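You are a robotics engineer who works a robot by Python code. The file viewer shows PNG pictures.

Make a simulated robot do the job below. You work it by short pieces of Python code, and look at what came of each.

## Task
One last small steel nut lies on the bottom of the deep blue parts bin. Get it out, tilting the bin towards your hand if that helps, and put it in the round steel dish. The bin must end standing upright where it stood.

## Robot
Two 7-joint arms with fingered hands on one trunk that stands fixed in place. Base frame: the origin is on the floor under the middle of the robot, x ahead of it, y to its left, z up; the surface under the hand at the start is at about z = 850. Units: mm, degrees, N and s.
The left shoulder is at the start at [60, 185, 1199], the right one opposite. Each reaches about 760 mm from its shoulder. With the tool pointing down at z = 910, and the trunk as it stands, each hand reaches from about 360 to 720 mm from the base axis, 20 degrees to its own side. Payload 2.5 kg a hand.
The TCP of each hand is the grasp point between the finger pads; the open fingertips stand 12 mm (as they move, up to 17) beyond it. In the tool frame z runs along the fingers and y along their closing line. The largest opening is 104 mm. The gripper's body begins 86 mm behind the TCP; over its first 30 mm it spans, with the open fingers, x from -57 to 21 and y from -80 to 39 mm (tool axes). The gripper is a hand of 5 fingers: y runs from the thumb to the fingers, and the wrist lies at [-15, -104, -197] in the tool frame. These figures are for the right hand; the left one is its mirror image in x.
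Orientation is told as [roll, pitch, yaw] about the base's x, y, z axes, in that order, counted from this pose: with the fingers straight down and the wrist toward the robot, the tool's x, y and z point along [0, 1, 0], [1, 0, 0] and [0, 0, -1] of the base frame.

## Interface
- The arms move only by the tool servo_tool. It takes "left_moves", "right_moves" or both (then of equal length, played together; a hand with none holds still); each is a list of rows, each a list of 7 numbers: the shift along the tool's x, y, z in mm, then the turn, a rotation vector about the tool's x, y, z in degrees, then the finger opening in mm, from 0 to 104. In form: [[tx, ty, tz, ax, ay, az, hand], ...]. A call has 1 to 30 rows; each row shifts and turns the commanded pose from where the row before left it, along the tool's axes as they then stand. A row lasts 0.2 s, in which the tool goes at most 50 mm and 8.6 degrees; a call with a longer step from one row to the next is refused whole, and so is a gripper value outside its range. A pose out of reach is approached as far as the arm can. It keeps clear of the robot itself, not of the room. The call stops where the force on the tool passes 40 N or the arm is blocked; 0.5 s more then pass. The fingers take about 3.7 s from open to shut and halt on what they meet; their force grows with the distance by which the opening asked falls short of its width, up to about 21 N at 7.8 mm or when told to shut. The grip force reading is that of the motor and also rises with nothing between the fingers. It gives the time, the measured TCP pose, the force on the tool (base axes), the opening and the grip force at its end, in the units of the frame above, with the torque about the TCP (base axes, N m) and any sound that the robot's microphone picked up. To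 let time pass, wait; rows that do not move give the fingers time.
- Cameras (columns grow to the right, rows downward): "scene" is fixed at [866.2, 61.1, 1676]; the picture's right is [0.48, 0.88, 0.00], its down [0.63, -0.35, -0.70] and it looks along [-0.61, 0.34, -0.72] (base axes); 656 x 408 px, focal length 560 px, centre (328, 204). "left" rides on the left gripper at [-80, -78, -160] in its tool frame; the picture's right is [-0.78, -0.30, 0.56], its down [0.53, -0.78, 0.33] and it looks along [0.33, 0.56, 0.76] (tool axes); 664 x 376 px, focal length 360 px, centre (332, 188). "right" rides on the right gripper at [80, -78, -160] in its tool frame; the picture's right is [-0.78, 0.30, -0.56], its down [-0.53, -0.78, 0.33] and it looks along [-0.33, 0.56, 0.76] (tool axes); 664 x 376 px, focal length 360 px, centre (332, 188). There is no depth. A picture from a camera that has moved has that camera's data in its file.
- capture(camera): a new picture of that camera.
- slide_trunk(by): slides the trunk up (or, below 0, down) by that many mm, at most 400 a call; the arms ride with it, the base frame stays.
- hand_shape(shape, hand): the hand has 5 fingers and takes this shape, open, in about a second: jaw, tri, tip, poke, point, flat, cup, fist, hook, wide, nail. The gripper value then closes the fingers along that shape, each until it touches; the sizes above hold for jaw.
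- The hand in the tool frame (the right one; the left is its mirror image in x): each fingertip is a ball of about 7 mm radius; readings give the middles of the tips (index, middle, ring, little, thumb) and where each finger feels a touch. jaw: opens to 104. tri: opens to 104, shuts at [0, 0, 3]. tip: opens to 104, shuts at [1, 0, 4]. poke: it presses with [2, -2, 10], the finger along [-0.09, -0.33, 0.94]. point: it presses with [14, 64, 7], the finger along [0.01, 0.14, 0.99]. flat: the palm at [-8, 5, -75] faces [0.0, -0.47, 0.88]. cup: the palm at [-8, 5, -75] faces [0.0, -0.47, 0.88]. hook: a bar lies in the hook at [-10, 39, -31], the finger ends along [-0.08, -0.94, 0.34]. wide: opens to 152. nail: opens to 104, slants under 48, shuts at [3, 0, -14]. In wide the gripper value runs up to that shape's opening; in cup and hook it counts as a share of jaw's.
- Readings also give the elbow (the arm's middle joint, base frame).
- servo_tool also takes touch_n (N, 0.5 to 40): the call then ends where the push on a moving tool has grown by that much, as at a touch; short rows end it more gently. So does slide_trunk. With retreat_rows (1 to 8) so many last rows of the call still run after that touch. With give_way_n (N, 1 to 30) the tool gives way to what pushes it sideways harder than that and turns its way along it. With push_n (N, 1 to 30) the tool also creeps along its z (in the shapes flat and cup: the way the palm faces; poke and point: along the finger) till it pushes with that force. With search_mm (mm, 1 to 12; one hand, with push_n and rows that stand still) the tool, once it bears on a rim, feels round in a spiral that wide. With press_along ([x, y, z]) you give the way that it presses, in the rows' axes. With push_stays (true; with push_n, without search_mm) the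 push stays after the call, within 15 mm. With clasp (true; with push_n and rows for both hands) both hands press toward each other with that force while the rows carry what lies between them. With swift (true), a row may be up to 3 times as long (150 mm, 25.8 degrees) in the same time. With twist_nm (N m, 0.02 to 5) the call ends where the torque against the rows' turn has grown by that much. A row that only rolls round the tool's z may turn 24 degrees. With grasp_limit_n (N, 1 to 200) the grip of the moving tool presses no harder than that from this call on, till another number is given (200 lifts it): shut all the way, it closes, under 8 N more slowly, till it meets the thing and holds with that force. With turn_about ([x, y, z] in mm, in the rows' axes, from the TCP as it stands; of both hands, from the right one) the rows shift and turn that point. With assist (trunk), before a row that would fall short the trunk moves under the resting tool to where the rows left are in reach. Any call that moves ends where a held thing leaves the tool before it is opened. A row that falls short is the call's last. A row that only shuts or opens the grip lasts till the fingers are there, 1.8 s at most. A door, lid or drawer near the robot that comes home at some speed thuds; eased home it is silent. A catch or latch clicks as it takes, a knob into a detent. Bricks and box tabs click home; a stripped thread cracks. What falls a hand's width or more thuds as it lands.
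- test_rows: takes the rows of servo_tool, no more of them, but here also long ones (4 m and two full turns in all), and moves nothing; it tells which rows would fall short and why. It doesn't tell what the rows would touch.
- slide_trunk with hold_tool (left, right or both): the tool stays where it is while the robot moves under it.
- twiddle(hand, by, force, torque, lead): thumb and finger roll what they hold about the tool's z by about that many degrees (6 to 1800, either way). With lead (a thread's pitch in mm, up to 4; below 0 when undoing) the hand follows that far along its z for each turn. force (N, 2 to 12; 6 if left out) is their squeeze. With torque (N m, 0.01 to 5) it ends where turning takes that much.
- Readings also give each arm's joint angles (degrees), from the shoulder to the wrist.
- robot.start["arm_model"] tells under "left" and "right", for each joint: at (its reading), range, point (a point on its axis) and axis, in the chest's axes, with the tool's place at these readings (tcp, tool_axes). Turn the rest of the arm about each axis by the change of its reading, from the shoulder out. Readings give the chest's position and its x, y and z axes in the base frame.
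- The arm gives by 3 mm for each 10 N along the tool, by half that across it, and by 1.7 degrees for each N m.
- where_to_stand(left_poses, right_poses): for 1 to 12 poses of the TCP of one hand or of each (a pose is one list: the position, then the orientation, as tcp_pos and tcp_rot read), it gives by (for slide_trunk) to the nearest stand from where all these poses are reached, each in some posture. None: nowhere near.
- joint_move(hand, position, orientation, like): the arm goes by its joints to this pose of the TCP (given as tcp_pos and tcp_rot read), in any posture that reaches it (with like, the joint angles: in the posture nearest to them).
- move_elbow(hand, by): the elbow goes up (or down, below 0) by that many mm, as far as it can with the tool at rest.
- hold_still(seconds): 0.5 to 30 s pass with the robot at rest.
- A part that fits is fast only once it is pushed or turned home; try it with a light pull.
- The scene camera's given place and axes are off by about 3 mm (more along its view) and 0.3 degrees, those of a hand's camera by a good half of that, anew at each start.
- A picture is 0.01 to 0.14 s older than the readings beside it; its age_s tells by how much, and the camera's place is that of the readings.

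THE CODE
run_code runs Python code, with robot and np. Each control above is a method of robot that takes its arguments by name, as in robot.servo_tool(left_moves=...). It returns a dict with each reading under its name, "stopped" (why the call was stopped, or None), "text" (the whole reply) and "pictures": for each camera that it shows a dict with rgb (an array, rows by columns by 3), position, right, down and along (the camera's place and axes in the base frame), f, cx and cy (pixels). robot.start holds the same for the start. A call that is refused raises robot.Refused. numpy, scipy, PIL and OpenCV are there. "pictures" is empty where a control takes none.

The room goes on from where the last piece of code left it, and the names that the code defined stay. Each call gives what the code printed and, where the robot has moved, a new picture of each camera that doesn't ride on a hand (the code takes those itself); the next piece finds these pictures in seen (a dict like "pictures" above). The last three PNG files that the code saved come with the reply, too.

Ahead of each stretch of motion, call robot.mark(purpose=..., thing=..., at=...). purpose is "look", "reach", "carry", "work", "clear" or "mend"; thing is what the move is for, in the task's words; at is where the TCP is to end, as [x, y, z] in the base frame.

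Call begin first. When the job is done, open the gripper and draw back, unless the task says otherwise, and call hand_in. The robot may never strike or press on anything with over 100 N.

Request:
begin()

```text
The code runs in /workdir/runs/start0.
time: 0.0
left_tcp_pos: [311.1, 368.1, 1176.1]
left_tcp_rot: [-0.1, 0.0, 0.0]
left_wrist_force: [0.6, 0.2, -0.3]
left_wrist_torque: [0.0, 0.02, -0.02]
left_width: 103.8
left_finger_force: 0.0
left_shape: jaw
left_fingertips: [[-6.6, 58.3, 3.2], [10.2, 58.1, 3.4], [27.9, 60.1, 0.1], [42.4, 56.7, -18.9], [0.2, -59.4, 2.0]]
left_joint angles: [-3.4, 79.1, 58.0, 119.2, 90.9, -108.9, 21.0]
left_elbow: [67.3, 452.7, 1161.5]
right_tcp_pos: [504.1, 8.5, 1214.8]
right_tcp_rot: [0.0, 0.0, 0.0]
right_wrist_force: [0.9, 0.7, -0.5]
right_wrist_torque: [0.01, -0.01, 0.04]
right_width: 103.8
right_finger_force: 0.1
right_shape: jaw
right_fingertips: [[6.3, 57.6, 3.0], [-11.1, 58.7, 3.9], [-27.9, 59.3, 0.6], [-43.5, 56.8, -19.2], [0.3, -58.8, 1.8]]
right_joint angles: [95.0, 3.1, -47.2, 77.3, 45.1, -115.2, 50.9]
right_elbow: [327.5, -184.1, 1233.0]
trunk travel left (down, up): [-594.0, 346.0]
chest position: [-0.4, -0.8, 1198.6]
chest axes: [[1.0, 0.0, 0.0], [0.0, 1.0, 0.0], [0.0, 0.0, 1.0]]
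at 0 s; pictures: scene
```

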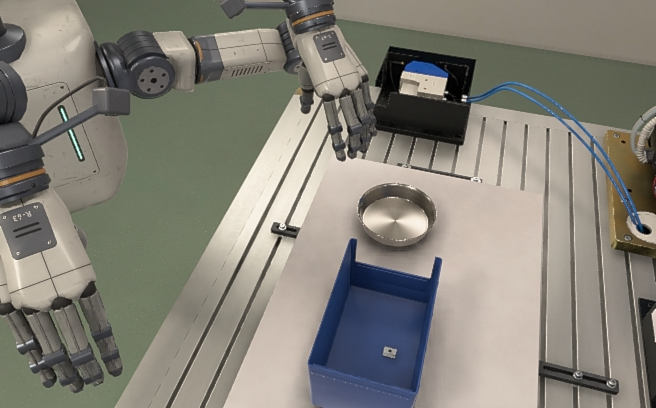

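```python
from PIL import Image
import json
print({k:(v if k not in('pictures','text') else None) for k,v in robot.start.items()})
P={}
for c in ['scene','left','right']:
    r=robot.capture(camera=c)
    p=r['pictures'][c]; P[c]=p
    print(c,{k:v for k,v in p.items() if k!='rgb'})
    im=Image.fromarray(p['rgb']); im.resize((im.width*2,im.height*2),Image.LANCZOS).save(f'{c}0.png')
```

```text
{'stopped': None, 'text': None, 'time': 0.0, 'left_tcp_pos': [311.1, 368.1, 1176.1], 'left_tcp_rot': [-0.1, 0.0, 0.0], 'left_wrist_force': [0.6, 0.2, -0.3], 'left_wrist_torque': [0.0, 0.02, -0.02], 'left_width': 103.8, 'left_finger_force': 0.0, 'left_shape': 'jaw', 'left_fingertips': [[-6.6, 58.3, 3.2], [10.2, 58.1, 3.4], [27.9, 60.1, 0.1], [42.4, 56.7, -18.9], [0.2, -59.4, 2.0]], 'left_joint angles': [-3.4, 79.1, 58.0, 119.2, 90.9, -108.9, 21.0], 'left_elbow': [67.3, 452.7, 1161.5], 'right_tcp_pos': [504.1, 8.5, 1214.8], 'right_tcp_rot': [0.0, 0.0, 0.0], 'right_wrist_force': [0.9, 0.7, -0.5], 'right_wrist_torque': [0.01, -0.01, 0.04], 'right_width': 103.8, 'right_finger_force': 0.1, 'right_shape': 'jaw', 'right_fingertips': [[6.3, 57.6, 3.0], [-11.1, 58.7, 3.9], [-27.9, 59.3, 0.6], [-43.5, 56.8, -19.2], [0.3, -58.8, 1.8]], 'right_joint angles': [95.0, 3.1, -47.2, 77.3, 45.1, -115.2, 50.9], 'right_elbow': [327.5, -184.1, 1233.0], 'trunk travel left (down, up)': [-594.0, 346.0], 'chest position': [-0.4, -0.8, 1198.6], 'chest axes': [[1.0, 0.0, 0.0], [0.0, 1.0, 0.0], [0.0, 0.0, 1.0]], 'pictures': None, 'arm_model': {'left': {'at': [-3.41, 79.08, 57.98, 119.19, 90.93, -108.88, 20.96], 'range': [[-66.0, 170.0], [-23.0, 147.0], [-147.0, 147.0], [2.0, 144.0], [-164.0, 164.0], [-115.0, 115.0], [-172.0, 172.0]], 'point': [[60.0, 126.2, 0.0], [60.0, 185.0, 0.0], [59.1, 264.5, -15.3], [68.5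, 453.3, -35.1], [116.5, 443.8, 35.2], [206.8, 384.0, 174.9], [239.9, 384.0, 130.9]], 'axis': [[0.0, -1.0, 0.0], [0.9982, 0.0, -0.0595], [0.0113, -0.9819, 0.1891], [0.8153, -0.1004, -0.5702], [-0.5109, 0.3387, -0.7901], [-0.2857, -0.9338, -0.2155], [-0.6018, -0.0002, 0.7986]], 'slides': [False, False, False, False, False, False, False], 'tcp': [311.3, 369.0, -22.4], 'tool_axes': [[0.0, 1.0, 0.0002], [1.0, 0.0, 0.0], [0.0, 0.0002, -1.0]]}, 'right': {'at': [94.96, 3.1, -47.19, 77.32, 45.12, -115.17, 50.94], 'range': [[-66.0, 170.0], [-23.0, 147.0], [-147.0, 147.0], [2.0, 144.0], [-164.0, 164.0], [-115.0, 115.0], [-172.0, 172.0]], 'point': [[60.0, -126.2, 0.0], [60.0, -185.0, 0.0], [140.6, -189.4, 7.0], [328.2, -185.0, 36.9], [364.3, -130.8, 92.5], [399.6, -6.5, 213.2], [432.7, -6.5, 169.3]], 'axis': [[0.0, -1.0, 0.0], [0.0865, 0.0, -0.9962], [0.9948, -0.0541, 0.0864], [-0.1001, -0.6786, 0.7276], [0.1996, 0.7027, 0.6829], [0.6201, -0.6302, 0.4673], [0.6018, 0.0, -0.7986]], 'slides': [False, False, False, False, False, False, False], 'tcp': [504.0, 8.5, 15.9], 'tool_axes': [[0.0001, 1.0, 0.0], [1.0, -0.0001, 0.0], [0.0, 0.0, -1.0]]}}}
scene {'position': array([ 866.2,   61.1, 1676. ]), 'right': array([0.4828, 0.8757, 0.    ]), 'down': array([ 0.6292, -0.3469, -0.6955]), 'along': array([-0.6091,  0.3358, -0.7185]), 'f': 560.5, 'cx': 328.0, 'cy': 204.0, 'age_s': 0.022}
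left {'position': array([ 232.8,  288.7, 1337.2]), 'right': array([-0.2945, -0.777 , -0.5564]), 'down': array([-0.7777,  0.5332, -0.333 ]), 'along': array([ 0.5554,  0.3346, -0.7614]), 'f': 360.3, 'cx': 332.0, 'cy': 188.0, 'age_s': 0.03}
right {'position': array([ 425.8,   89.6, 1375.1]), 'right': array([ 0.296 , -0.7757,  0.5573]), 'down': array([-0.7766, -0.5352, -0.3325]), 'along': array([ 0.5562, -0.3343, -0.7608]), 'f': 360.3, 'cx': 332.0, 'cy': 188.0, 'age_s': 0.021}
at 0 s; pictures: scene0.png, left0.png, right0.png
```

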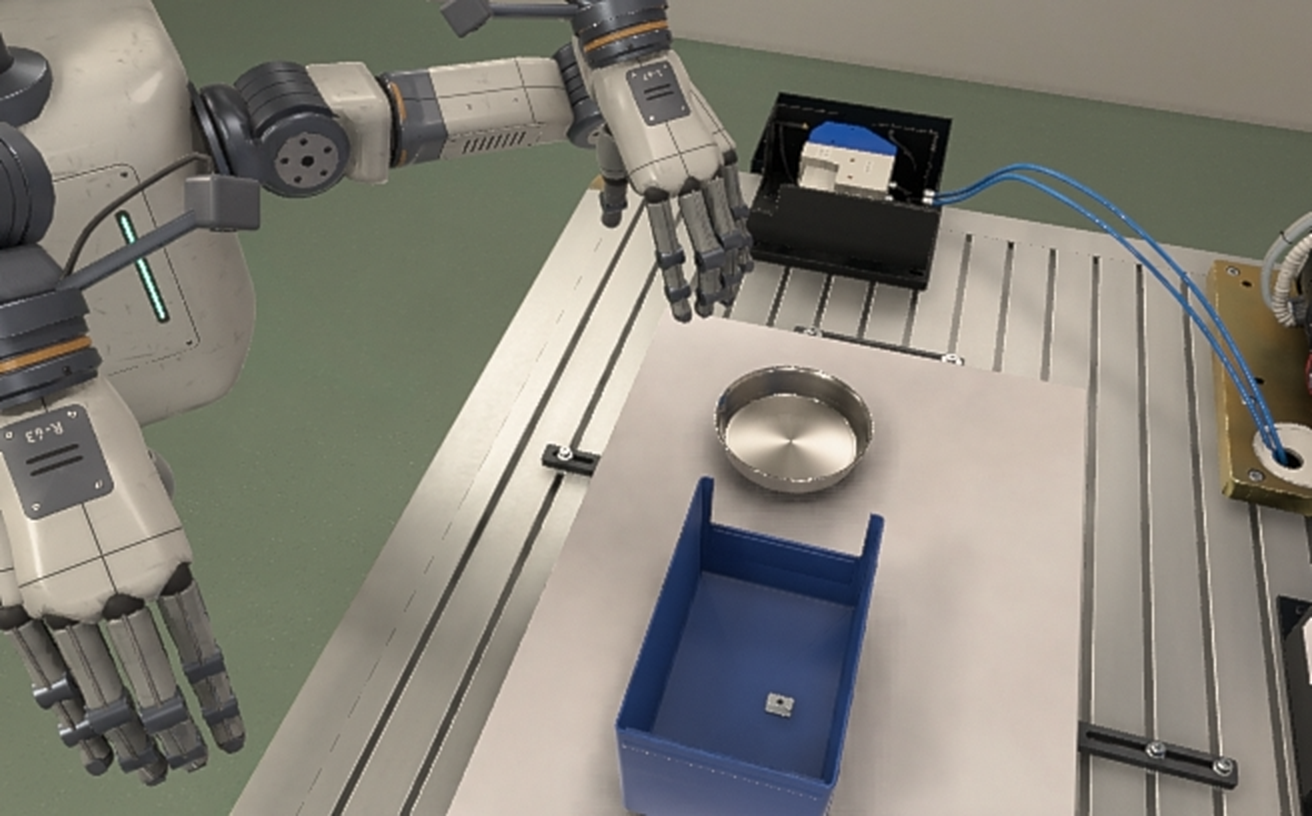

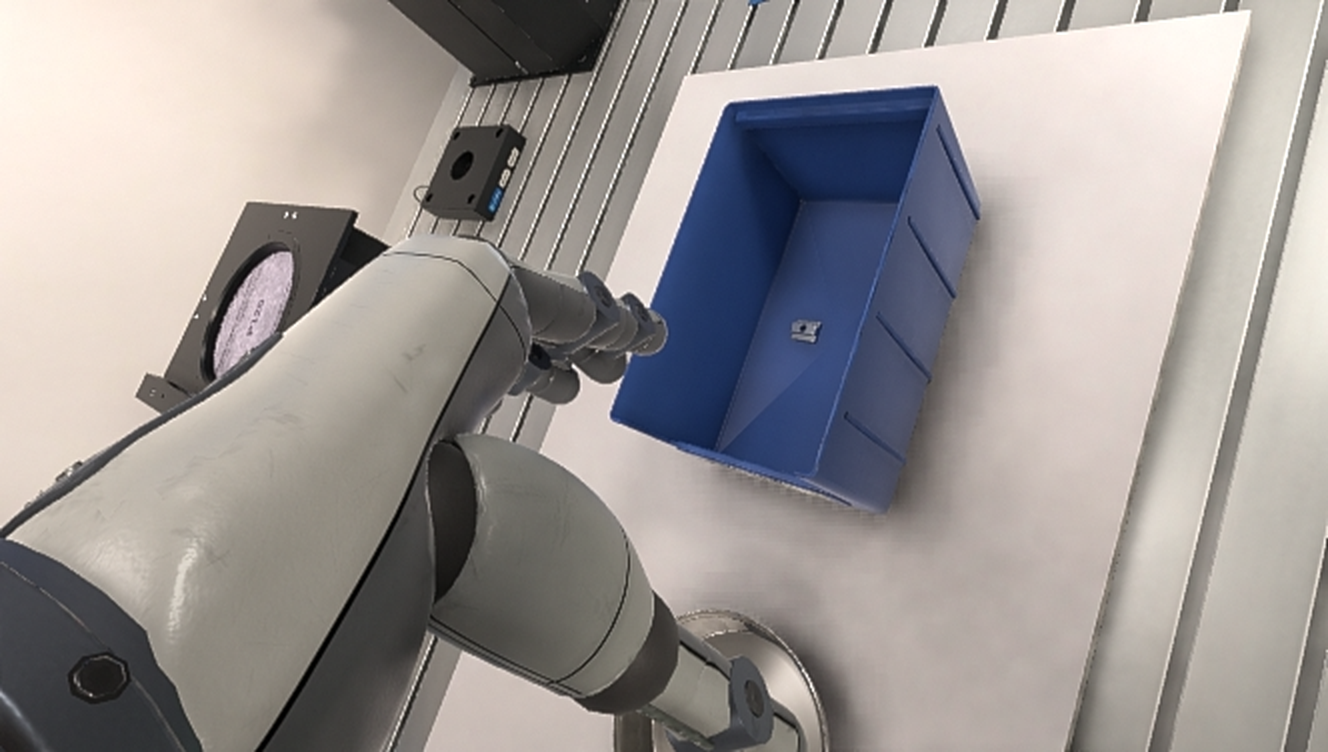

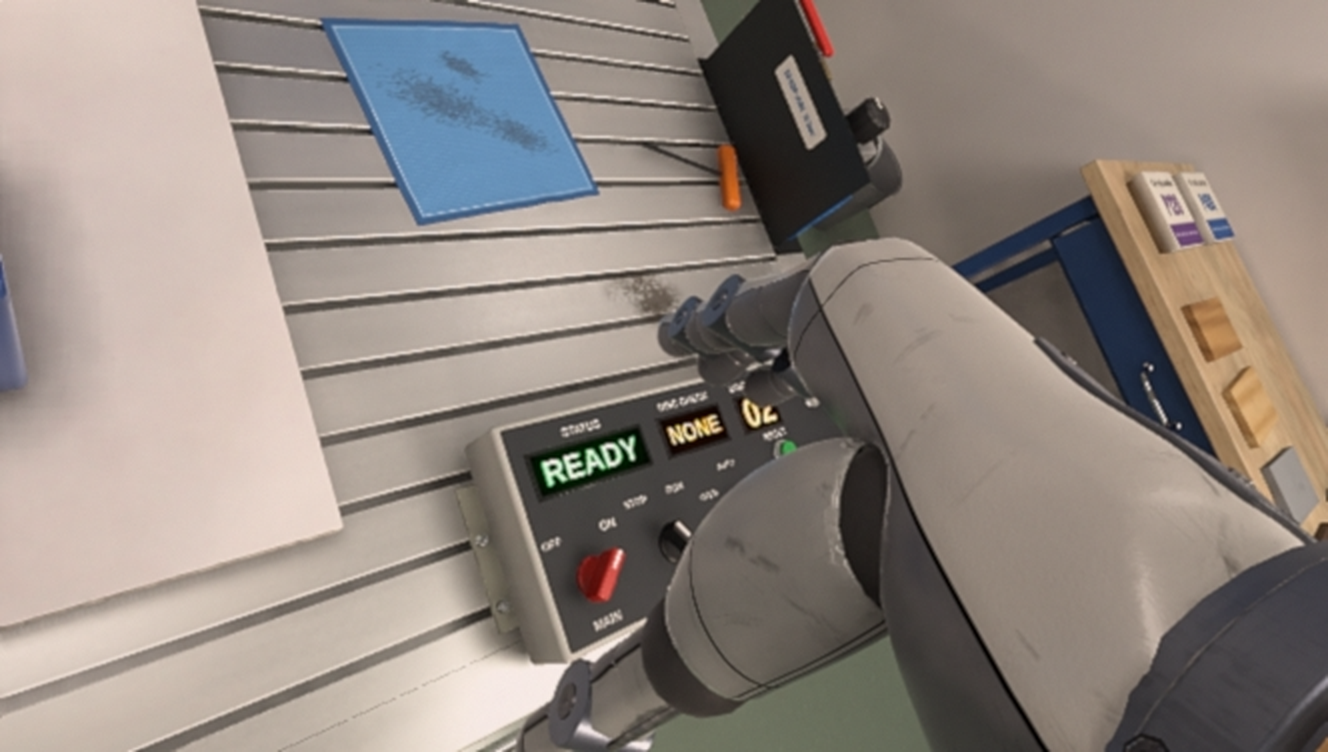

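```python
from PIL import ImageDraw
def crop(p,box,s,name,grid=True):
    im=Image.fromarray(p['rgb']).crop(box); im=im.resize((im.width*s,im.height*s),Image.BICUBIC)
    d=ImageDraw.Draw(im)
    if grid:
        st=10 if s>=8 else 20
        for x in range((box[0]//st+1)*st,box[2],st):
            X=(x-box[0])*s; d.line([(X,0),(X,8)],fill='yellow'); d.text((X+2,8),str(x),fill='red')
        for y in range((box[1]//st+1)*st,box[3],st):
            Y=(y-box[1])*s; d.line([(0,Y),(8,Y)],fill='yellow'); d.text((10,Y-5),str(y),fill='red')
    im.save(name)
def ray(p,u,v):
    d=p['along']+p['right']*(u-p['cx'])/p['f']+p['down']*(v-p['cy'])/p['f']
    return p['position'],d/np.linalg.norm(d)
def onz(p,u,v,z):
    o,d=ray(p,u,v); return o+d*(z-o[2])/d[2]
def tri(*obs):
    A=np.zeros((3,3));b=np.zeros(3);R=[]
    for p,u,v in obs:
        o,d=ray(p,u,v);M=np.eye(3)-np.outer(d,d);A+=M;b+=M@o;R.append((o,M))
    x=np.linalg.solve(A,b); return x.round(1),[round(float(np.linalg.norm(M@(x-o))),1) for o,M in R]
def proj(p,x):
    d=np.array(x,float)-p['position'];z=d@p['along']
    return np.array([p['cx']+p['f']*(d@p['right'])/z,p['cy']+p['f']*(d@p['down'])/z])
crop(P['scene'],(280,170,480,408),5,'a.png')
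crop(P['left'],(280,20,520,280),4,'b.png')
crop(P['left'],(380,145,430,185),20,'c.png')
```

```text
at 0 s; pictures: a.png, b.png, c.png
```

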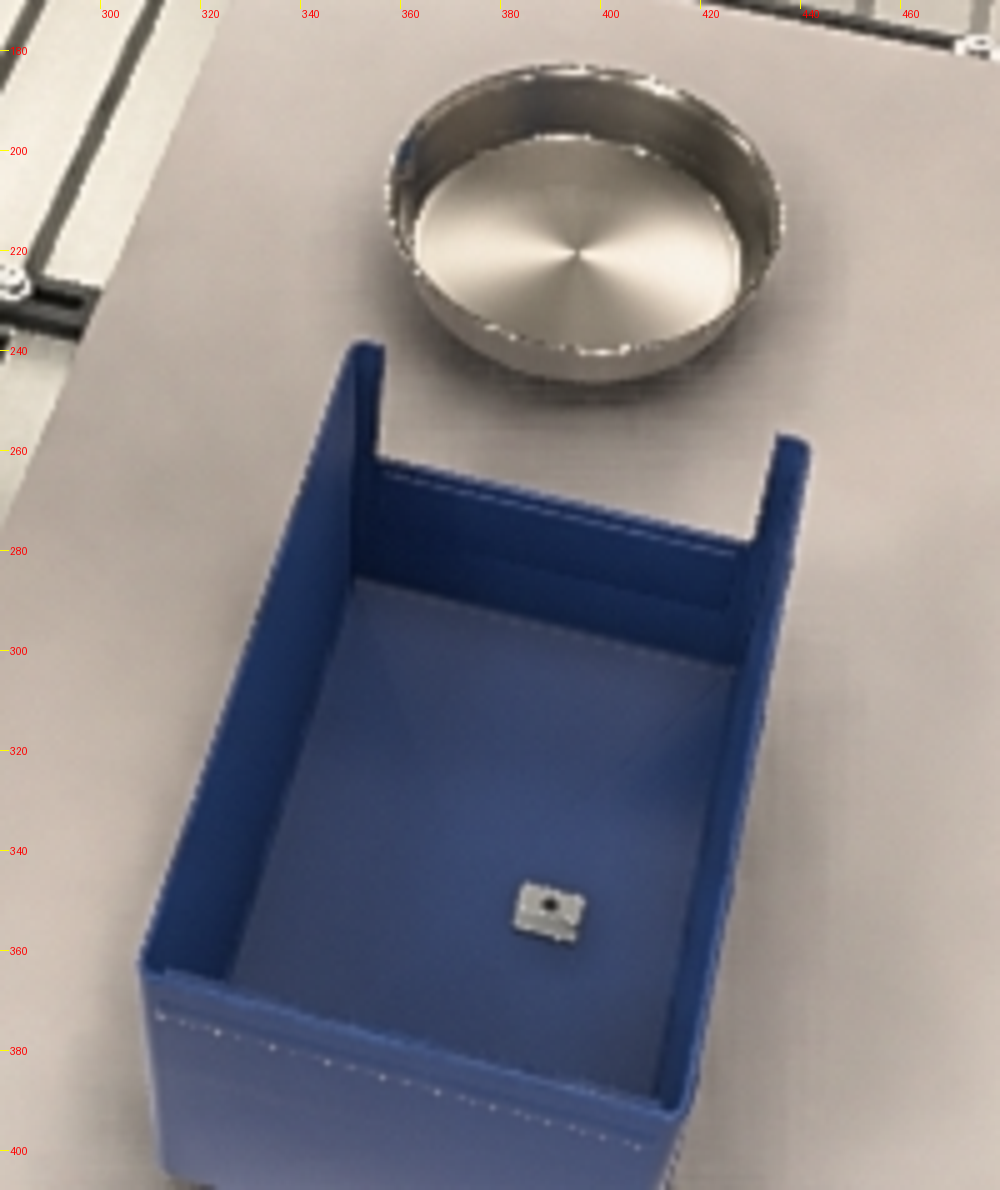

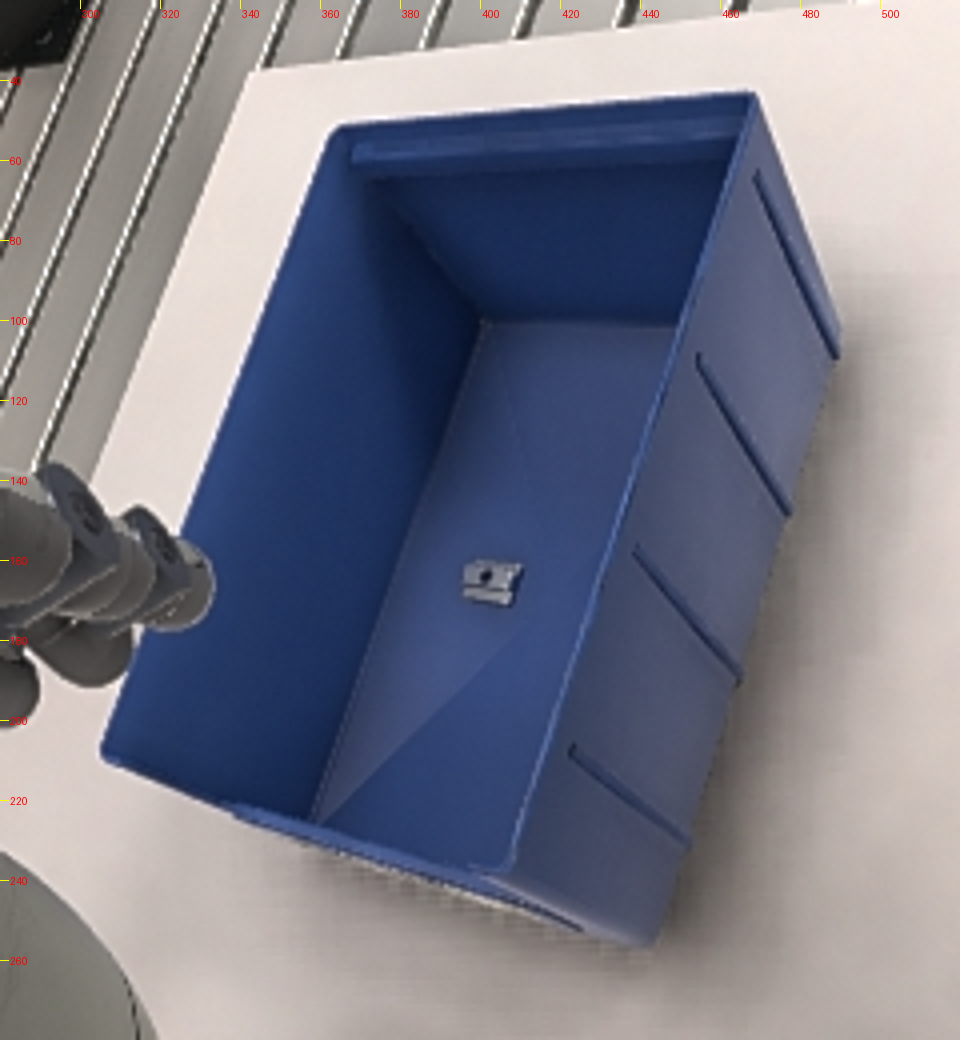

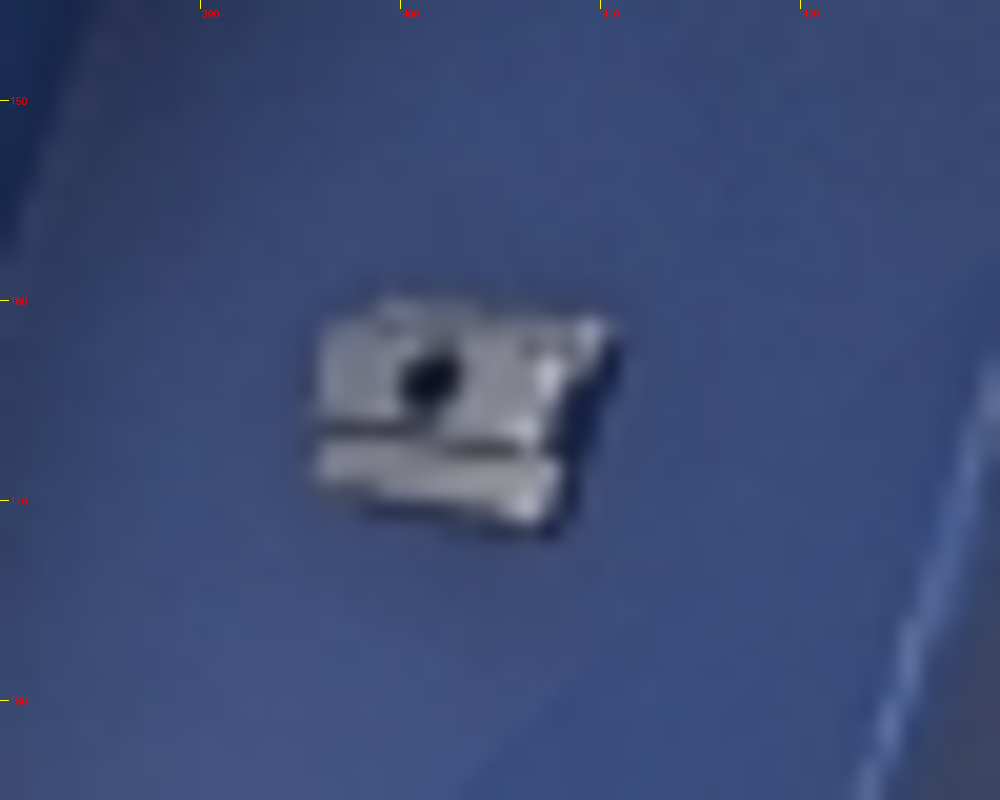

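```python
S,L=P['scene'],P['left']
pts={'back_near':((308.6,363),(468.25,43.25)),'back_far':((417,393),(363.75,52)),'front_near':((351,238.6),(408.25,237)),'front_far':((441.6,258.4),(305.75,208.75)),
'nut':((390,350.8),(401.5,164)),'lip_far':((431,278),(338,221))}
for k,(a,b) in pts.items(): print(k,tri((S,*a),(L,*b)))
for z in (850,855,860): print(z,'dish',onz(S,395.4,220.6,z),'floor corner', onz(S,351,285.5,z),onz(L,401,100,z),onz(L,358,225,z),onz(L,443,256,z), onz(S,312.5,405,z))
crop(S,(370,335,410,370),24,'c.png')
```

```text
back_near (array([536.5, 216.5, 999.7]), [2.5, 2.5])
back_far (array([638.7, 318.3, 998.4]), [2.6, 2.6])
front_near (array([374.9, 376. , 996.6]), [2.1, 2.1])
front_far (array([476.3, 479.2, 996.8]), [3.1, 3.1])
nut (array([524. , 364.3, 887.2]), [3.7, 3.7])
lip_far (array([469.5, 471. , 941.1]), [0.8, 0.8])
850 dish [271.191615   542.58483871 850.        ] floor corner [364.53206154 384.88996827 850.        ] [659.50431392 323.11750945 850.        ] [497.6257175  482.98920493 850.        ] [388.35325418 384.53692205 850.        ] [527.56481358 220.83819495 850.        ]
855 dish [274.79336067 539.67028157 855.        ] floor corner [367.5687924  382.92998057 855.        ] [655.12516455 322.76429199 855.        ] [494.90788378 480.9952681  855.        ] [386.75685378 383.553374   855.        ] [529.61466338 219.87125673 855.        ]
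860 dish [278.39510634 536.75572444 860.        ] floor corner [370.60552326 380.96999287 860.        ] [650.74601519 322.41107452 860.        ] [492.19005006 479.00133126 860.        ] [385.16045339 382.56982595 860.        ] [531.66451318 218.9043185  860.        ]
at 0 s; pictures: c.png
```

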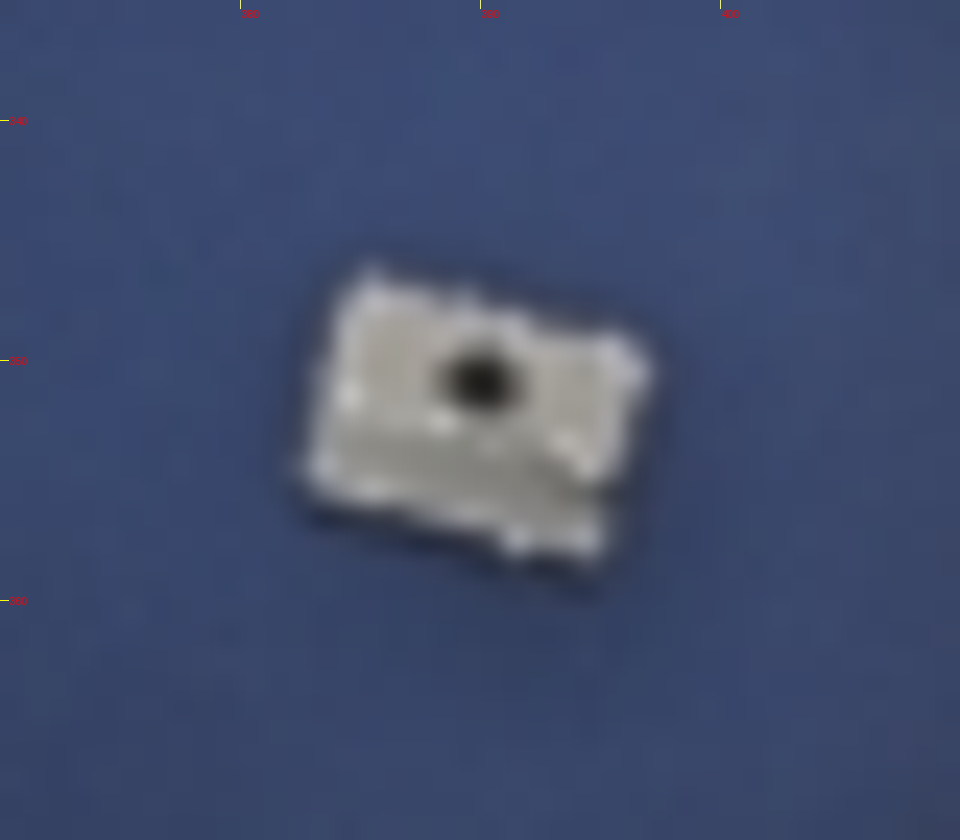

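```python
from scipy.spatial.transform import Rotation as Rot, Slerp
np.set_printoptions(precision=1,suppress=True,linewidth=160)
R0=np.array([[0,1,0],[1,0,0],[0,0,-1.]]).T
def Rm(rpy): return Rot.from_euler('xyz',rpy,degrees=True).as_matrix()@R0
def rpy(R): return Rot.from_matrix(R@R0.T).as_euler('xyz',degrees=True)
C=np.array([506.6,347.5,0]);U=np.array([-.711,.703,0]);V=np.array([.703,.711,0])
def b(x): x=np.array(x)-C; return np.array([x@U,x@V,x[2]])
for q in [(396.25,161.25),(408,162),(406.75,167),(395.75,166.1)]: print('top',b(onz(L,*q,887)))
for q in [(399.25,159.9),(410.5,161),(407.25,171.25),(395.75,169)]: print('fl',b(onz(L,*q,882)))
for q in [(355,280),(645,340),(610,480),(330,410)]: print('S top',b(onz(S,370+q[0]/24,335+q[1]/24,887)))
for q in [(305,485),(600,560)]: print('S fl',b(onz(S,370+q[0]/24,335+q[1]/24,880)))
def Rg(yaw,tilt): # tilt: top of the hand leans to -V
    return Rot.from_rotvec(np.cross([0,0,1],-V)*np.radians(tilt)).as_matrix()@Rm([0,0,yaw])
for yaw,t in [(-45,0),(-45,15),(-55,15),(-65,15),(45,0)]:
    R=Rg(yaw,t)
    r=robot.where_to_stand(left_poses=[[524,364,872,*rpy(R)],[500,340,1030,*rpy(R)],[290,528,890,*rpy(R)]])
    print(yaw,t,rpy(R),r['text'])
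```

```text
top [ -2.1  37.9 887. ]
top [ -3.5  18.7 887. ]
top [  4.4  18.  887. ]
top [  5.5  36.  887. ]
fl [ -6.6  36.7 882. ]
fl [ -7.3  18.  882. ]
fl [  9.1  17.8 882. ]
fl [  8.4  37.4 882. ]
S top [  1.8  12.  887. ]
S top [  2.7  31.1 887. ]
S top [ -7.9  30.9 887. ]
S top [ -7.9  12.4 887. ]
S fl [ -9.7  11.6 880. ]
S fl [ -9.7  31.2 880. ]
-45 0 [  0.   0. -45.] by: -100.0
-45 15 [ 15.    0.1 -45. ] by: -100.0
-55 15 [ 14.8   2.7 -54.7] by: -100.0
-65 15 [ 14.1   5.2 -64.4] by: -100.0
45 0 [ 0.  0. 45.] by: 0.0
at 0 s; pictures: scene
```

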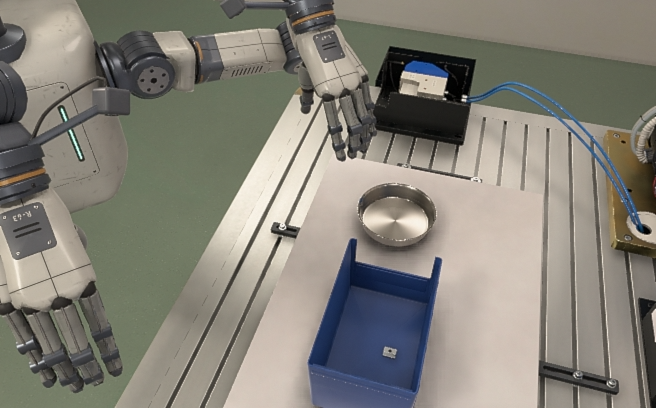

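```python
for q in [(401,100),(358,225),(380,160)]: print('L floor edge',b(onz(L,*q,877)))
for k,(a,c) in pts.items(): print(k,b(onz(L,*c,998)),b(onz(S,*a,998)))
print('S floor',b(onz(S,351,285.5,877)),b(onz(S,421,302,877)),b(onz(S,410,388,877)),b(onz(S,326,365,877)))
from scipy.optimize import least_squares
AM=robot.start['arm_model']['left']
def fk(q,chest=np.array([-0.4,-0.8,1198.6])):
    R=np.eye(3);t=np.zeros(3);J=[]
    for i in range(7):
        p=np.array(AM['point'][i]);a=np.array(AM['axis'][i]);a/=np.linalg.norm(a)
        J.append(R@p+t+chest)
        Ri=Rot.from_rotvec(a*np.radians(q[i]-AM['at'][i])).as_matrix()
        t=t+R@(p-Ri@p);R=R@Ri
    return R@np.array(AM['tcp'])+t+chest,R@np.array(AM['tool_axes']).T,J
rg=np.array(AM['range'])
def ik(p,R,q0,dz=0):
    ch=np.array([-0.4,-0.8,1198.6+dz])
    def f(q):
        pp,RR,_=fk(q,ch); return np.r_[pp-p,Rot.from_matrix(RR@R.T).as_rotvec()*300,(q-q0)*0.01]
    s=least_squares(f,np.clip(q0,rg[:,0]+.1,rg[:,1]-.1),bounds=(rg[:,0],rg[:,1]))
    return s.x,np.linalg.norm(s.fun[:6]),fk(s.x,ch)[2]
for dz in (0,-100):
  for yaw,t in [(-45,0),(-45,15),(-55,15),(45,0)]:
    q=np.array(AM['at'])
    for p in ([490,335,1030],[524,364,872],[290,528,890]):
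        q,e,J=ik(np.array(p),Rg(yaw,t),q,dz); print(dz,yaw,t,p,q,round(e,1),J[3],J[5])
```

```text
L floor edge [-110.4   72.2  877. ]
L floor edge [104.5  72.1 877. ]
L floor edge [ -3.9  72.8 877. ]
back_near [-113.7  -68.9  998. ] [-113.8  -74.6  998. ]
back_far [-113.9   75.2  998. ] [-116.   70.  998.]
front_near [114.9 -71.1 998. ] [110.8 -73.6 998. ]
front_far [115.9  74.7 998. ] [109.9  70.3 998. ]
nut [ 38.6 -36.7 998. ] [-66.9  25.2 998. ]
lip_far [119.3  19.9 998. ] [ 68.4  60.2 998. ]
S floor [108.2 -69.3 877. ] [107.4  53.3 877. ] [-50.2  62.3 877. ] [-48.4 -69.7 877. ]
0 -45 0 [490, 335, 1030] [  47.3   44.7   -1.9   78.    68.7 -101.4  -41.1] 0.0 [ 214.5  373.7 1082.8] [ 426.7  419.6 1227.3]
0 -45 0 [524, 364, 872] [ 43.   38.1  -5.3  49.9  64.6 -80.9 -65.9] 0.0 [ 219.9  349.2 1056. ] [ 460.7  448.6 1069.3]
0 -45 0 [290, 528, 890] [   0.8   51.6   46.9   62.9   70.9 -104.7  -86.8] 0.0 [  75.4  404.9 1042.6] [ 226.7  612.6 1087.3]
0 -45 15 [490, 335, 1030] [-53.3 105.4  50.9  95.3 106.5 -47.  -36.2] 0.0 [ 136.5  440.4 1240.3] [ 390.5  382.9 1224.6]
0 -45 15 [524, 364, 872] [-66.  124.2  22.7  80.  164.  -15.9 -85.6] 19.2 [ 211.5  403.2 1246.1] [ 413.3  402.3 1080.8]
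0 -45 15 [290, 528, 890] [-66.   66.3  54.9  81.2 120.5 -57.  -94.5] 0.0 [ -21.   438.1 1150.2] [ 190.5  575.9 1084.6]
0 -55 15 [490, 335, 1030] [ 41.5  47.9  -2.8  89.4  68.4 -96.4 -50.3] 0.0 [ 195.   383.9 1075.8] [ 405.7  392.2 1229.2]
0 -55 15 [524, 364, 872] [ 33.1  40.7  -5.8  66.3  64.1 -75.2 -72.1] 0.0 [ 188.8  358.6 1036.8] [ 439.7  421.2 1071.2]
0 -55 15 [290, 528, 890] [  -8.2   46.    53.4   76.7   72.  -100.6  -98.5] 0.0 [  46.4  389.6 1022.8] [ 205.7  585.2 1089.2]
0 45 0 [490, 335, 1030] [  44.5   39.9  -15.8  104.    18.6 -113.9   51.5] 0.0 [ 221.   353.2 1061.9] [ 405.5  271.7 1227.3]
0 45 0 [524, 364, 872] [ 30.4  37.1 -19.   85.   12.  -83.3  55.2] 0.0 [ 186.9  341.8 1019.1] [ 439.5  300.7 1069.3]
0 45 0 [290, 528, 890] [-19.4  32.4  49.8 110.4  29.7 -80.4  15.8] 0.0 [ -1.4 341.6 987. ] [ 205.5  464.7 1087.3]
-100 -45 0 [490, 335, 1030] [-55.  115.4  66.1  71.  125.  -73.9 -41.2] 0.0 [ 172.7  420.2 1168. ] [ 426.7  419.6 1227.3]
-100 -45 0 [524, 364, 872] [-66.  125.7  35.1  58.9 159.6 -51.6 -72.6] 0.0 [ 218.7  396.7 1151.6] [ 460.7  448.6 1069.3]
-100 -45 0 [290, 528, 890] [-66.   76.7  72.1  68.8 119.3 -85.9 -79.2] 0.0 [  22.1  451.3 1075.2] [ 226.7  612.6 1087.3]
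-100 -45 15 [490, 335, 1030] [-44.7 109.4  58.4  89.1 111.  -63.1 -35.2] 0.0 [ 141.3  433.3 1166.3] [ 390.5  382.9 1224.6]
-100 -45 15 [524, 364, 872] [-66.  112.8  49.4  80.2 121.5 -37.3 -53.4] 0.0 [ 173.2  427.2 1135. ] [ 424.5  411.9 1066.6]
-100 -45 15 [290, 528, 890] [-66.   64.7  76.3  86.6 111.8 -74.4 -80.6] 0.0 [ -27.9  436.5 1054.5] [ 190.5  575.9 1084.6]
-100 -55 15 [490, 335, 1030] [-49.1 112.   62.4  82.7 117.2 -68.3 -48.6] 0.0 [ 154.6  427.9 1168.5] [ 405.7  392.2 1229.2]
-100 -55 15 [524, 364, 872] [-66.  116.8  47.1  73.5 133.6 -43.6 -70.8] 0.0 [ 188.4  418.5 1141.1] [ 439.7  421.2 1071.2]
-100 -55 15 [290, 528, 890] [-66.   68.8  75.7  81.8 113.5 -80.3 -89.7] 0.0 [ -11.2  442.9 1061.7] [ 205.7  585.2 1089.2]
-100 45 0 [490, 335, 1030] [-43.4 123.4  54.5  97.6  77.9 -85.1  79.6] 0.0 [ 179.5  400.6 1208.6] [ 405.5  271.7 1227.3]
-100 45 0 [524, 364, 872] [-65.  124.2  48.1  91.5  64.1 -63.6  89.6] 0.0 [ 214.   399.1 1155.9] [ 439.5  300.7 1069.3]
-100 45 0 [290, 528, 890] [-66.   59.3  74.6 115.6  57.1 -72.   42.6] 0.0 [ -48.9  426.3 1044.5] [ 205.5  464.7 1087.3]
at 0 s; pictures: none, as the robot has not moved
```

```python
robot.mark(purpose="reach",thing="small steel nut",at=[526,367,872])
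r=robot.hand_shape(shape='nail',hand='left'); print(r['text'])
S1=robot.capture(camera='scene')['pictures']['scene'];L1=robot.capture(camera='left')['pictures']['left']
crop(S1,(260,0,420,180),6,'a.png');crop(L1,(0,0,664,376),2,'b.png',False)
```

```text
time: 0.9
left_tcp_pos: [311.0, 368.1, 1176.1]
left_tcp_rot: [-0.1, 0.0, 0.0]
left_wrist_force: [-0.8, -0.3, 0.1]
left_wrist_torque: [0.03, -0.02, 0.04]
left_width: 103.2
left_finger_force: 0.1
left_shape: nail
left_fingertips: [[0.5, 57.3, 3.5], [9.3, -2.6, -41.6], [24.9, -7.5, -50.5], [36.2, -9.0, -55.3], [0.2, -59.4, 2.0]]
left_joint angles: [-3.4, 79.1, 58.0, 119.2, 90.9, -108.9, 21.0]
left_elbow: [67.3, 452.7, 1161.5]
right_tcp_pos: [504.1, 8.5, 1214.8]
right_tcp_rot: [0.0, 0.0, 0.0]
right_wrist_force: [1.0, 0.0, 0.8]
right_wrist_torque: [0.03, 0.05, 0.0]
right_width: 103.8
right_finger_force: 0.2
right_shape: jaw
right_fingertips: [[6.3, 57.6, 3.0], [-11.1, 58.7, 3.9], [-27.9, 59.3, 0.6], [-43.5, 56.8, -19.2], [0.3, -58.8, 1.8]]
right_joint angles: [95.0, 3.1, -47.2, 77.3, 45.1, -115.2, 50.9]
right_elbow: [327.5, -184.1, 1233.0]
trunk travel left (down, up): [-594.0, 346.0]
chest position: [-0.4, -0.8, 1198.6]
chest axes: [[1.0, 0.0, 0.0], [0.0, 1.0, 0.0], [0.0, 0.0, 1.0]]
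at 1 s; pictures: scene, a.png, b.png
```

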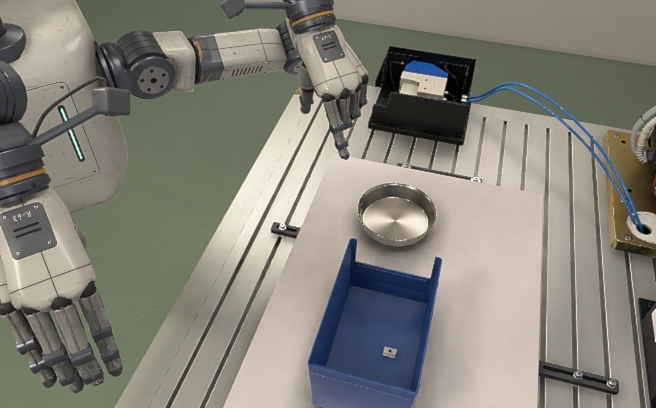

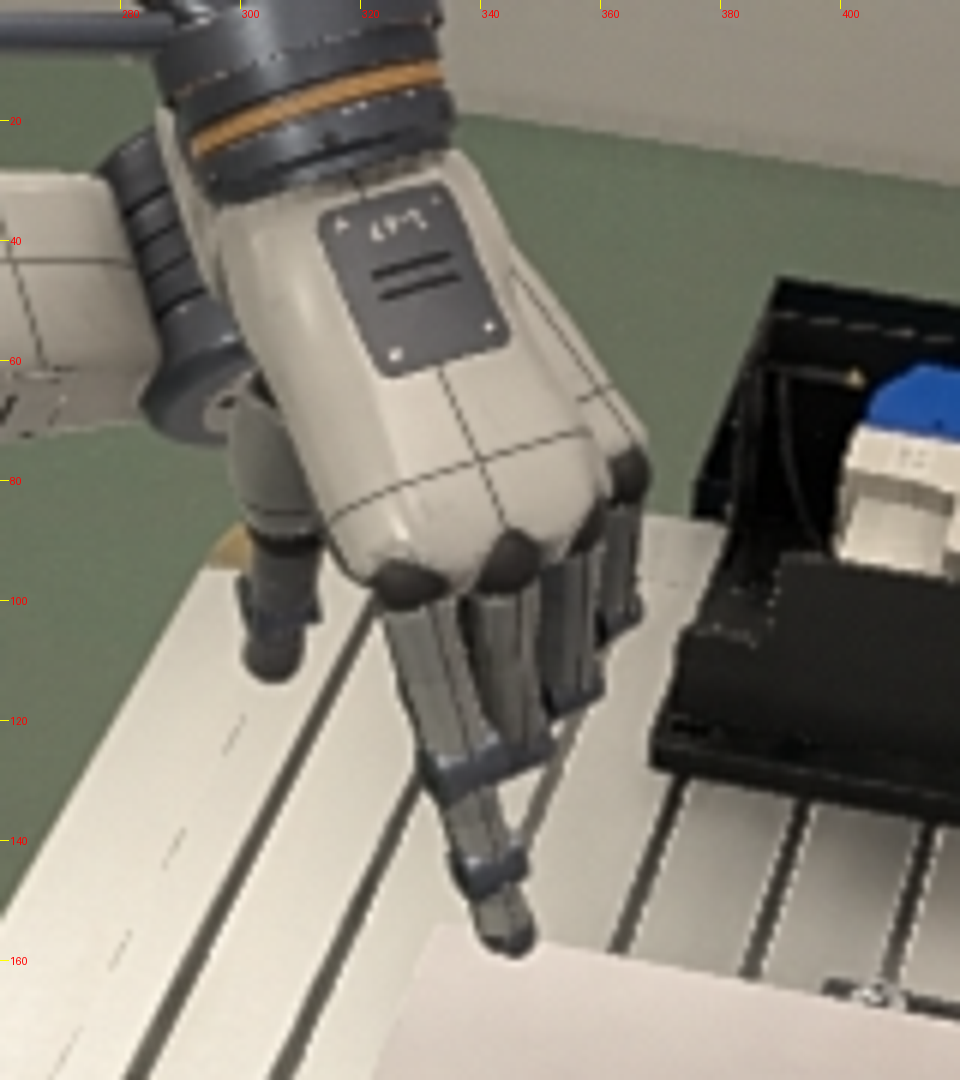

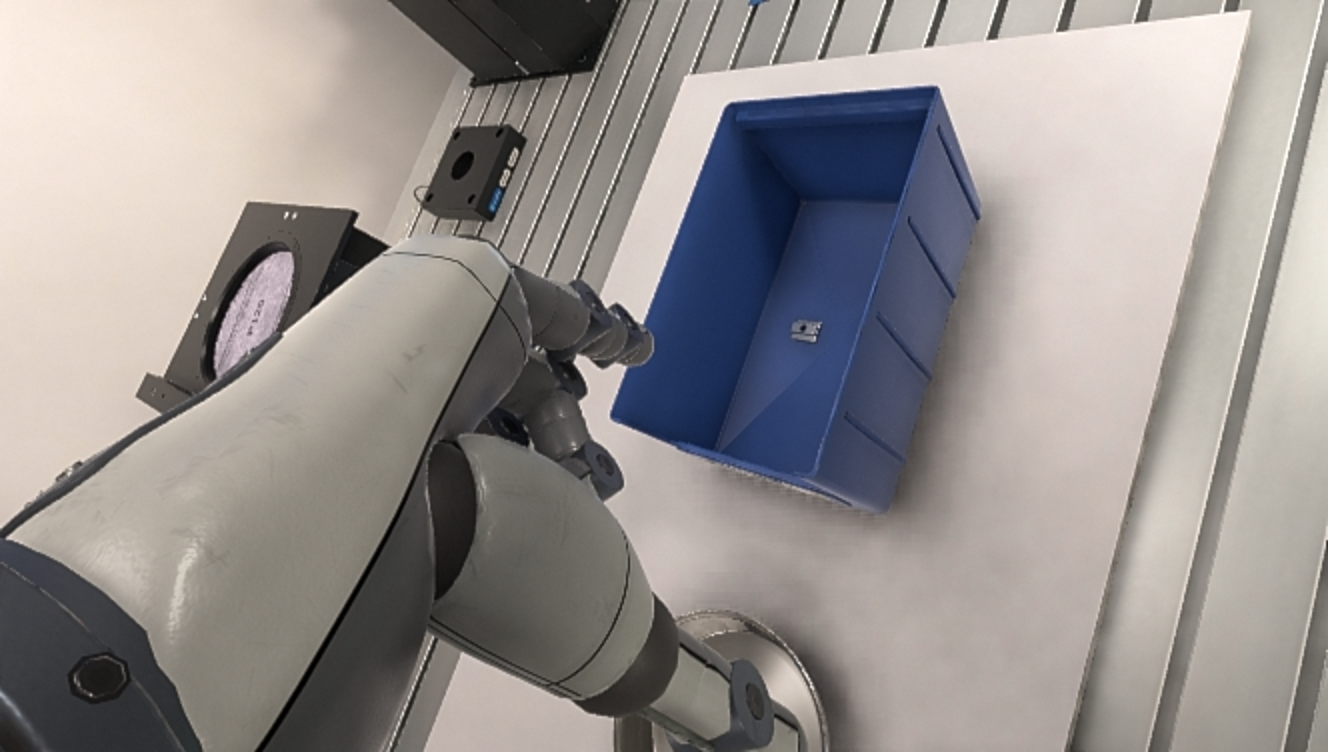

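```python
def toolcam(p,pos,rot,mirror=False):
    R=Rm(rot);M=np.diag([-1,1,1]) if mirror else np.eye(3)
    q=dict(p);q['position']=M@R.T@(p['position']-np.array(pos))
    for k in('right','down','along'):q[k]=M@R.T@p[k]
    return q
TL=toolcam(S1,r['left_tcp_pos'],r['left_tcp_rot']);TR=toolcam(S1,r['right_tcp_pos'],r['right_tcp_rot'],True)
print('L',[proj(TL,t) for t in r['left_fingertips']],proj(TL,[-80,-78,-160]))
print('R',[proj(TR,np.array(t)*[-1,1,1]) for t in r['right_fingertips']],proj(TR,[-80,-78,-160]))
crop(S1,(0,60,160,230),6,'a.png');crop(S1,(0,240,160,408),6,'b.png');crop(S1,(200,0,350,60),8,'c.png')
```

```text
L [array([349.1, 153. ]), array([333.6, 101.4]), array([341.7,  91. ]), array([348.3,  85.3]), array([309.5, 107.6])] [243.3  12.7]
R [array([119.2, 368. ]), array([100.2, 378.2]), array([ 79.7, 385.7]), array([ 52.6, 380.8]), array([ 83.8, 277.9])] [114.  116.7]
at 1 s; pictures: a.png, b.png, c.png
```

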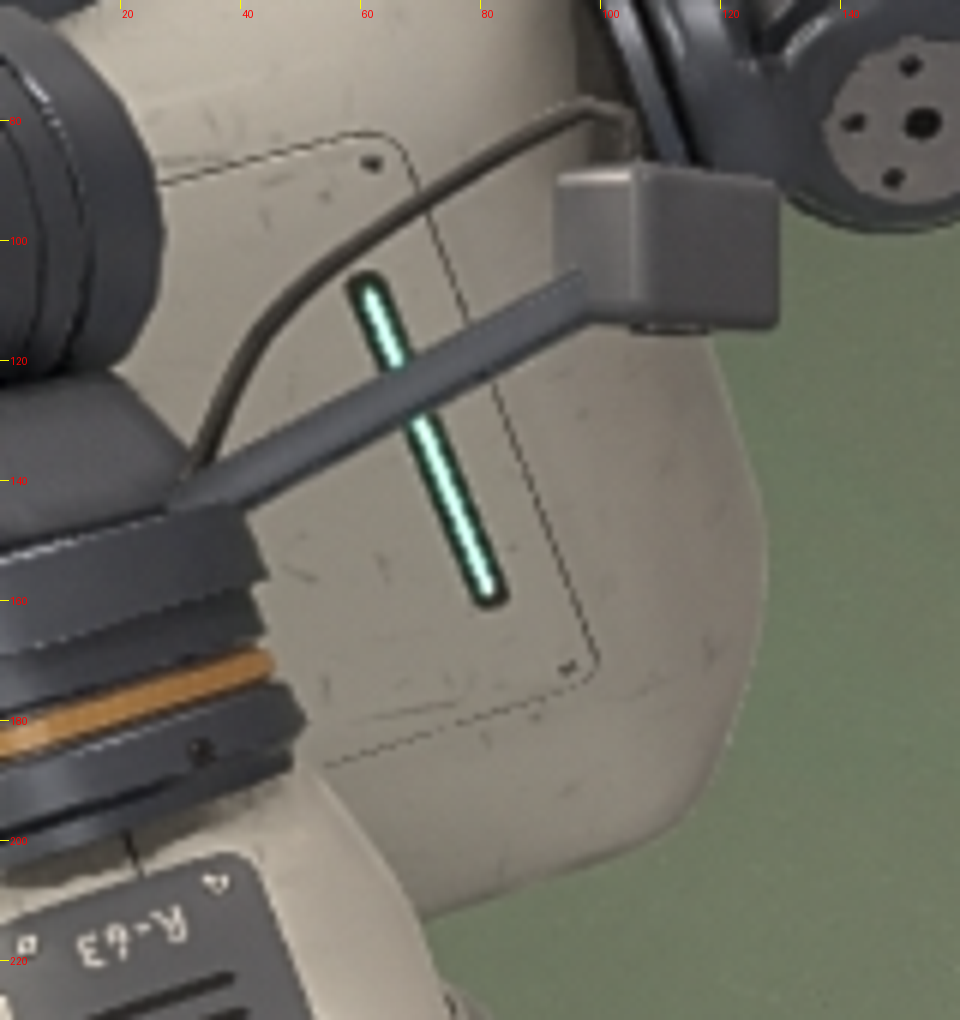

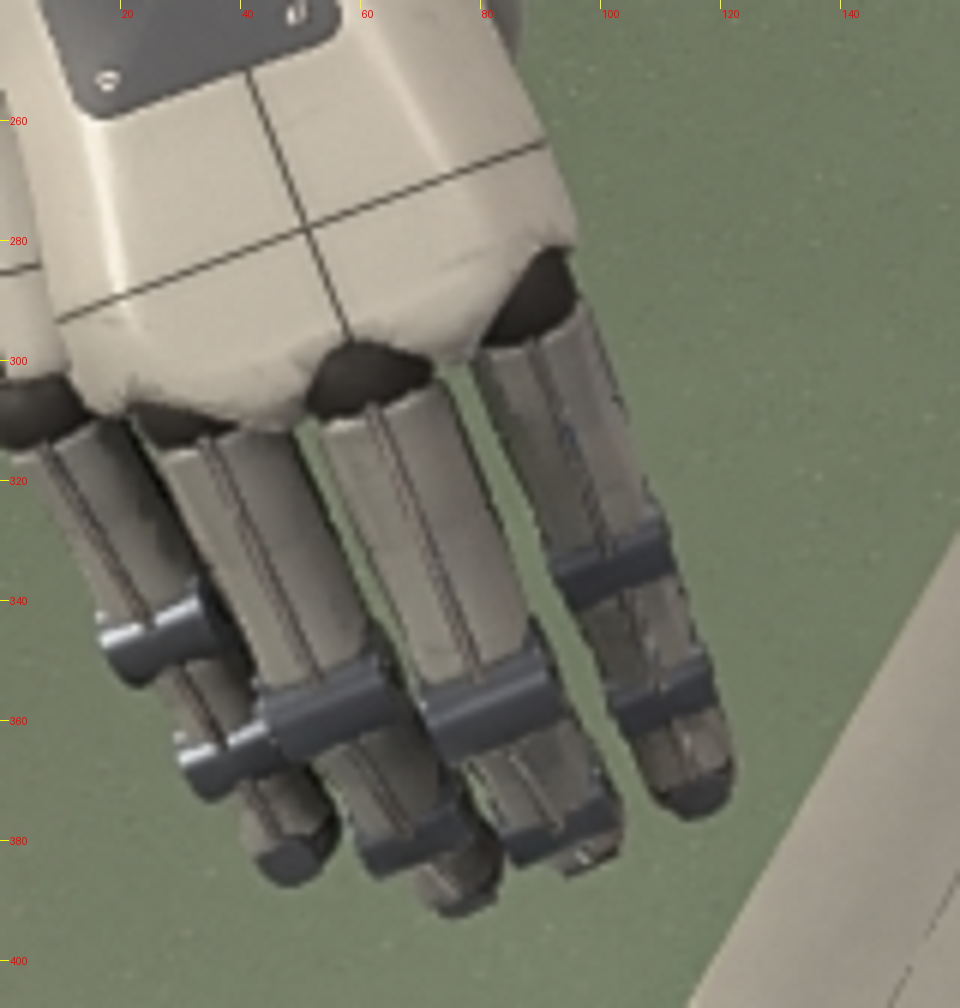

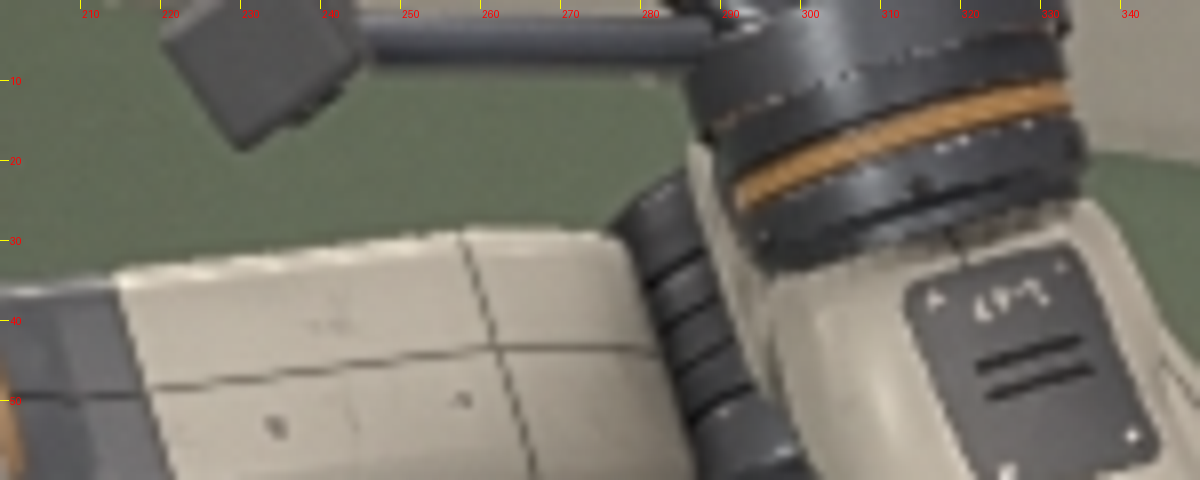

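```python
def fixS(p): q=dict(p);q['cx']=p['cx']-3.6;return q
S=fixS(P['scene']);TL=fixS(TL);TR=fixS(TR)
for k,(a,c) in pts.items(): x,e=tri((S,*a),(L,*c));print(k,x,b(x),e)
def plane(p,a,c):
    o,d1=ray(p,*a);_,d2=ray(p,*c);n=np.cross(d1,d2);return o,n/np.linalg.norm(n)
o,n=plane(TR,(96,109.5),(36,141))
for q in [(232,4.8),(246,4.8),(266,5),(288,5.2),(305,5.3)]:
    oo,d=ray(TL,*q);print('rod',oo+d*((o-oo)@n)/(d@n))
print('cam centre',tri((TL,232.5,5.5),(TR,111,101)))
print('LF mcp',tri((TL,363.5,76),(TR,3,303)))
print('FF mcp',tri((TL,327,93),(TR,87,286)))
print('MF mcp',tri((TL,343,90),(TR,60,299)))
print('LF pip jaw',tri((toolcam(S,[311.1,368.1,1176.1],[0,0,0]),371,104),(TR,26,345)))
oo,d=ray(TL,363,101.5)
for y in (-10,0,10,20,30):print('LF pip',oo+d*(y-oo[1])/d[1])
oo,d=ray(TL,355,115)
for y in (10,20,30):print('RF pip',oo+d*(y-oo[1])/d[1])
```

```text
back_near [537.9 218.5 999.1] [-112.9  -69.7  999.1] [0.2, 0.2]
back_far [640.5 320.3 997.7] [-114.3   74.8  997.7] [0.5, 0.5]
front_near [376.5 379.1 994.7] [114.7 -69.  994.7] [0.5, 0.5]
front_far [478.5 482.7 994.9] [115.   76.4 994.9] [1.0, 1.0]
nut [526.  367.2 885.7] [  0.1  27.6 885.7] [1.1, 1.1]
lip_far [471.5 474.5 939. ] [114.2  65.6 939. ] [1.6, 1.6]
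rod [ -84.6  -90.3 -166.3]
rod [ -66.3  -89.4 -162.3]
rod [ -38.8  -89.3 -155.6]
rod [  -7.4  -89.  -147.9]
rod [  17.6  -88.4 -142.1]
cam centre (array([ -85.2,  -88.3, -167.3]), [1.0, 1.0])
LF mcp (array([ 51.4,  11.6, -78.6]), [1.5, 1.5])
FF mcp (array([-12.8,  28.2, -81.5]), [0.1, 0.1])
MF mcp (array([  9.6,  30. , -80.2]), [0.5, 0.5])
LF pip jaw (array([ 47.8,  39.2, -51.5]), [1.5, 1.5])
LF pip [ 68.9 -10.  -16.3]
LF pip [ 62.2   0.  -24.8]
LF pip [ 55.6  10.  -33.4]
LF pip [ 48.9  20.  -41.9]
LF pip [ 42.2  30.  -50.5]
RF pip [ 43.3  10.  -14.3]
RF pip [ 36.9  20.  -23.2]
RF pip [ 30.5  30.  -32.1]
at 1 s; pictures: none, as the robot has not moved
```

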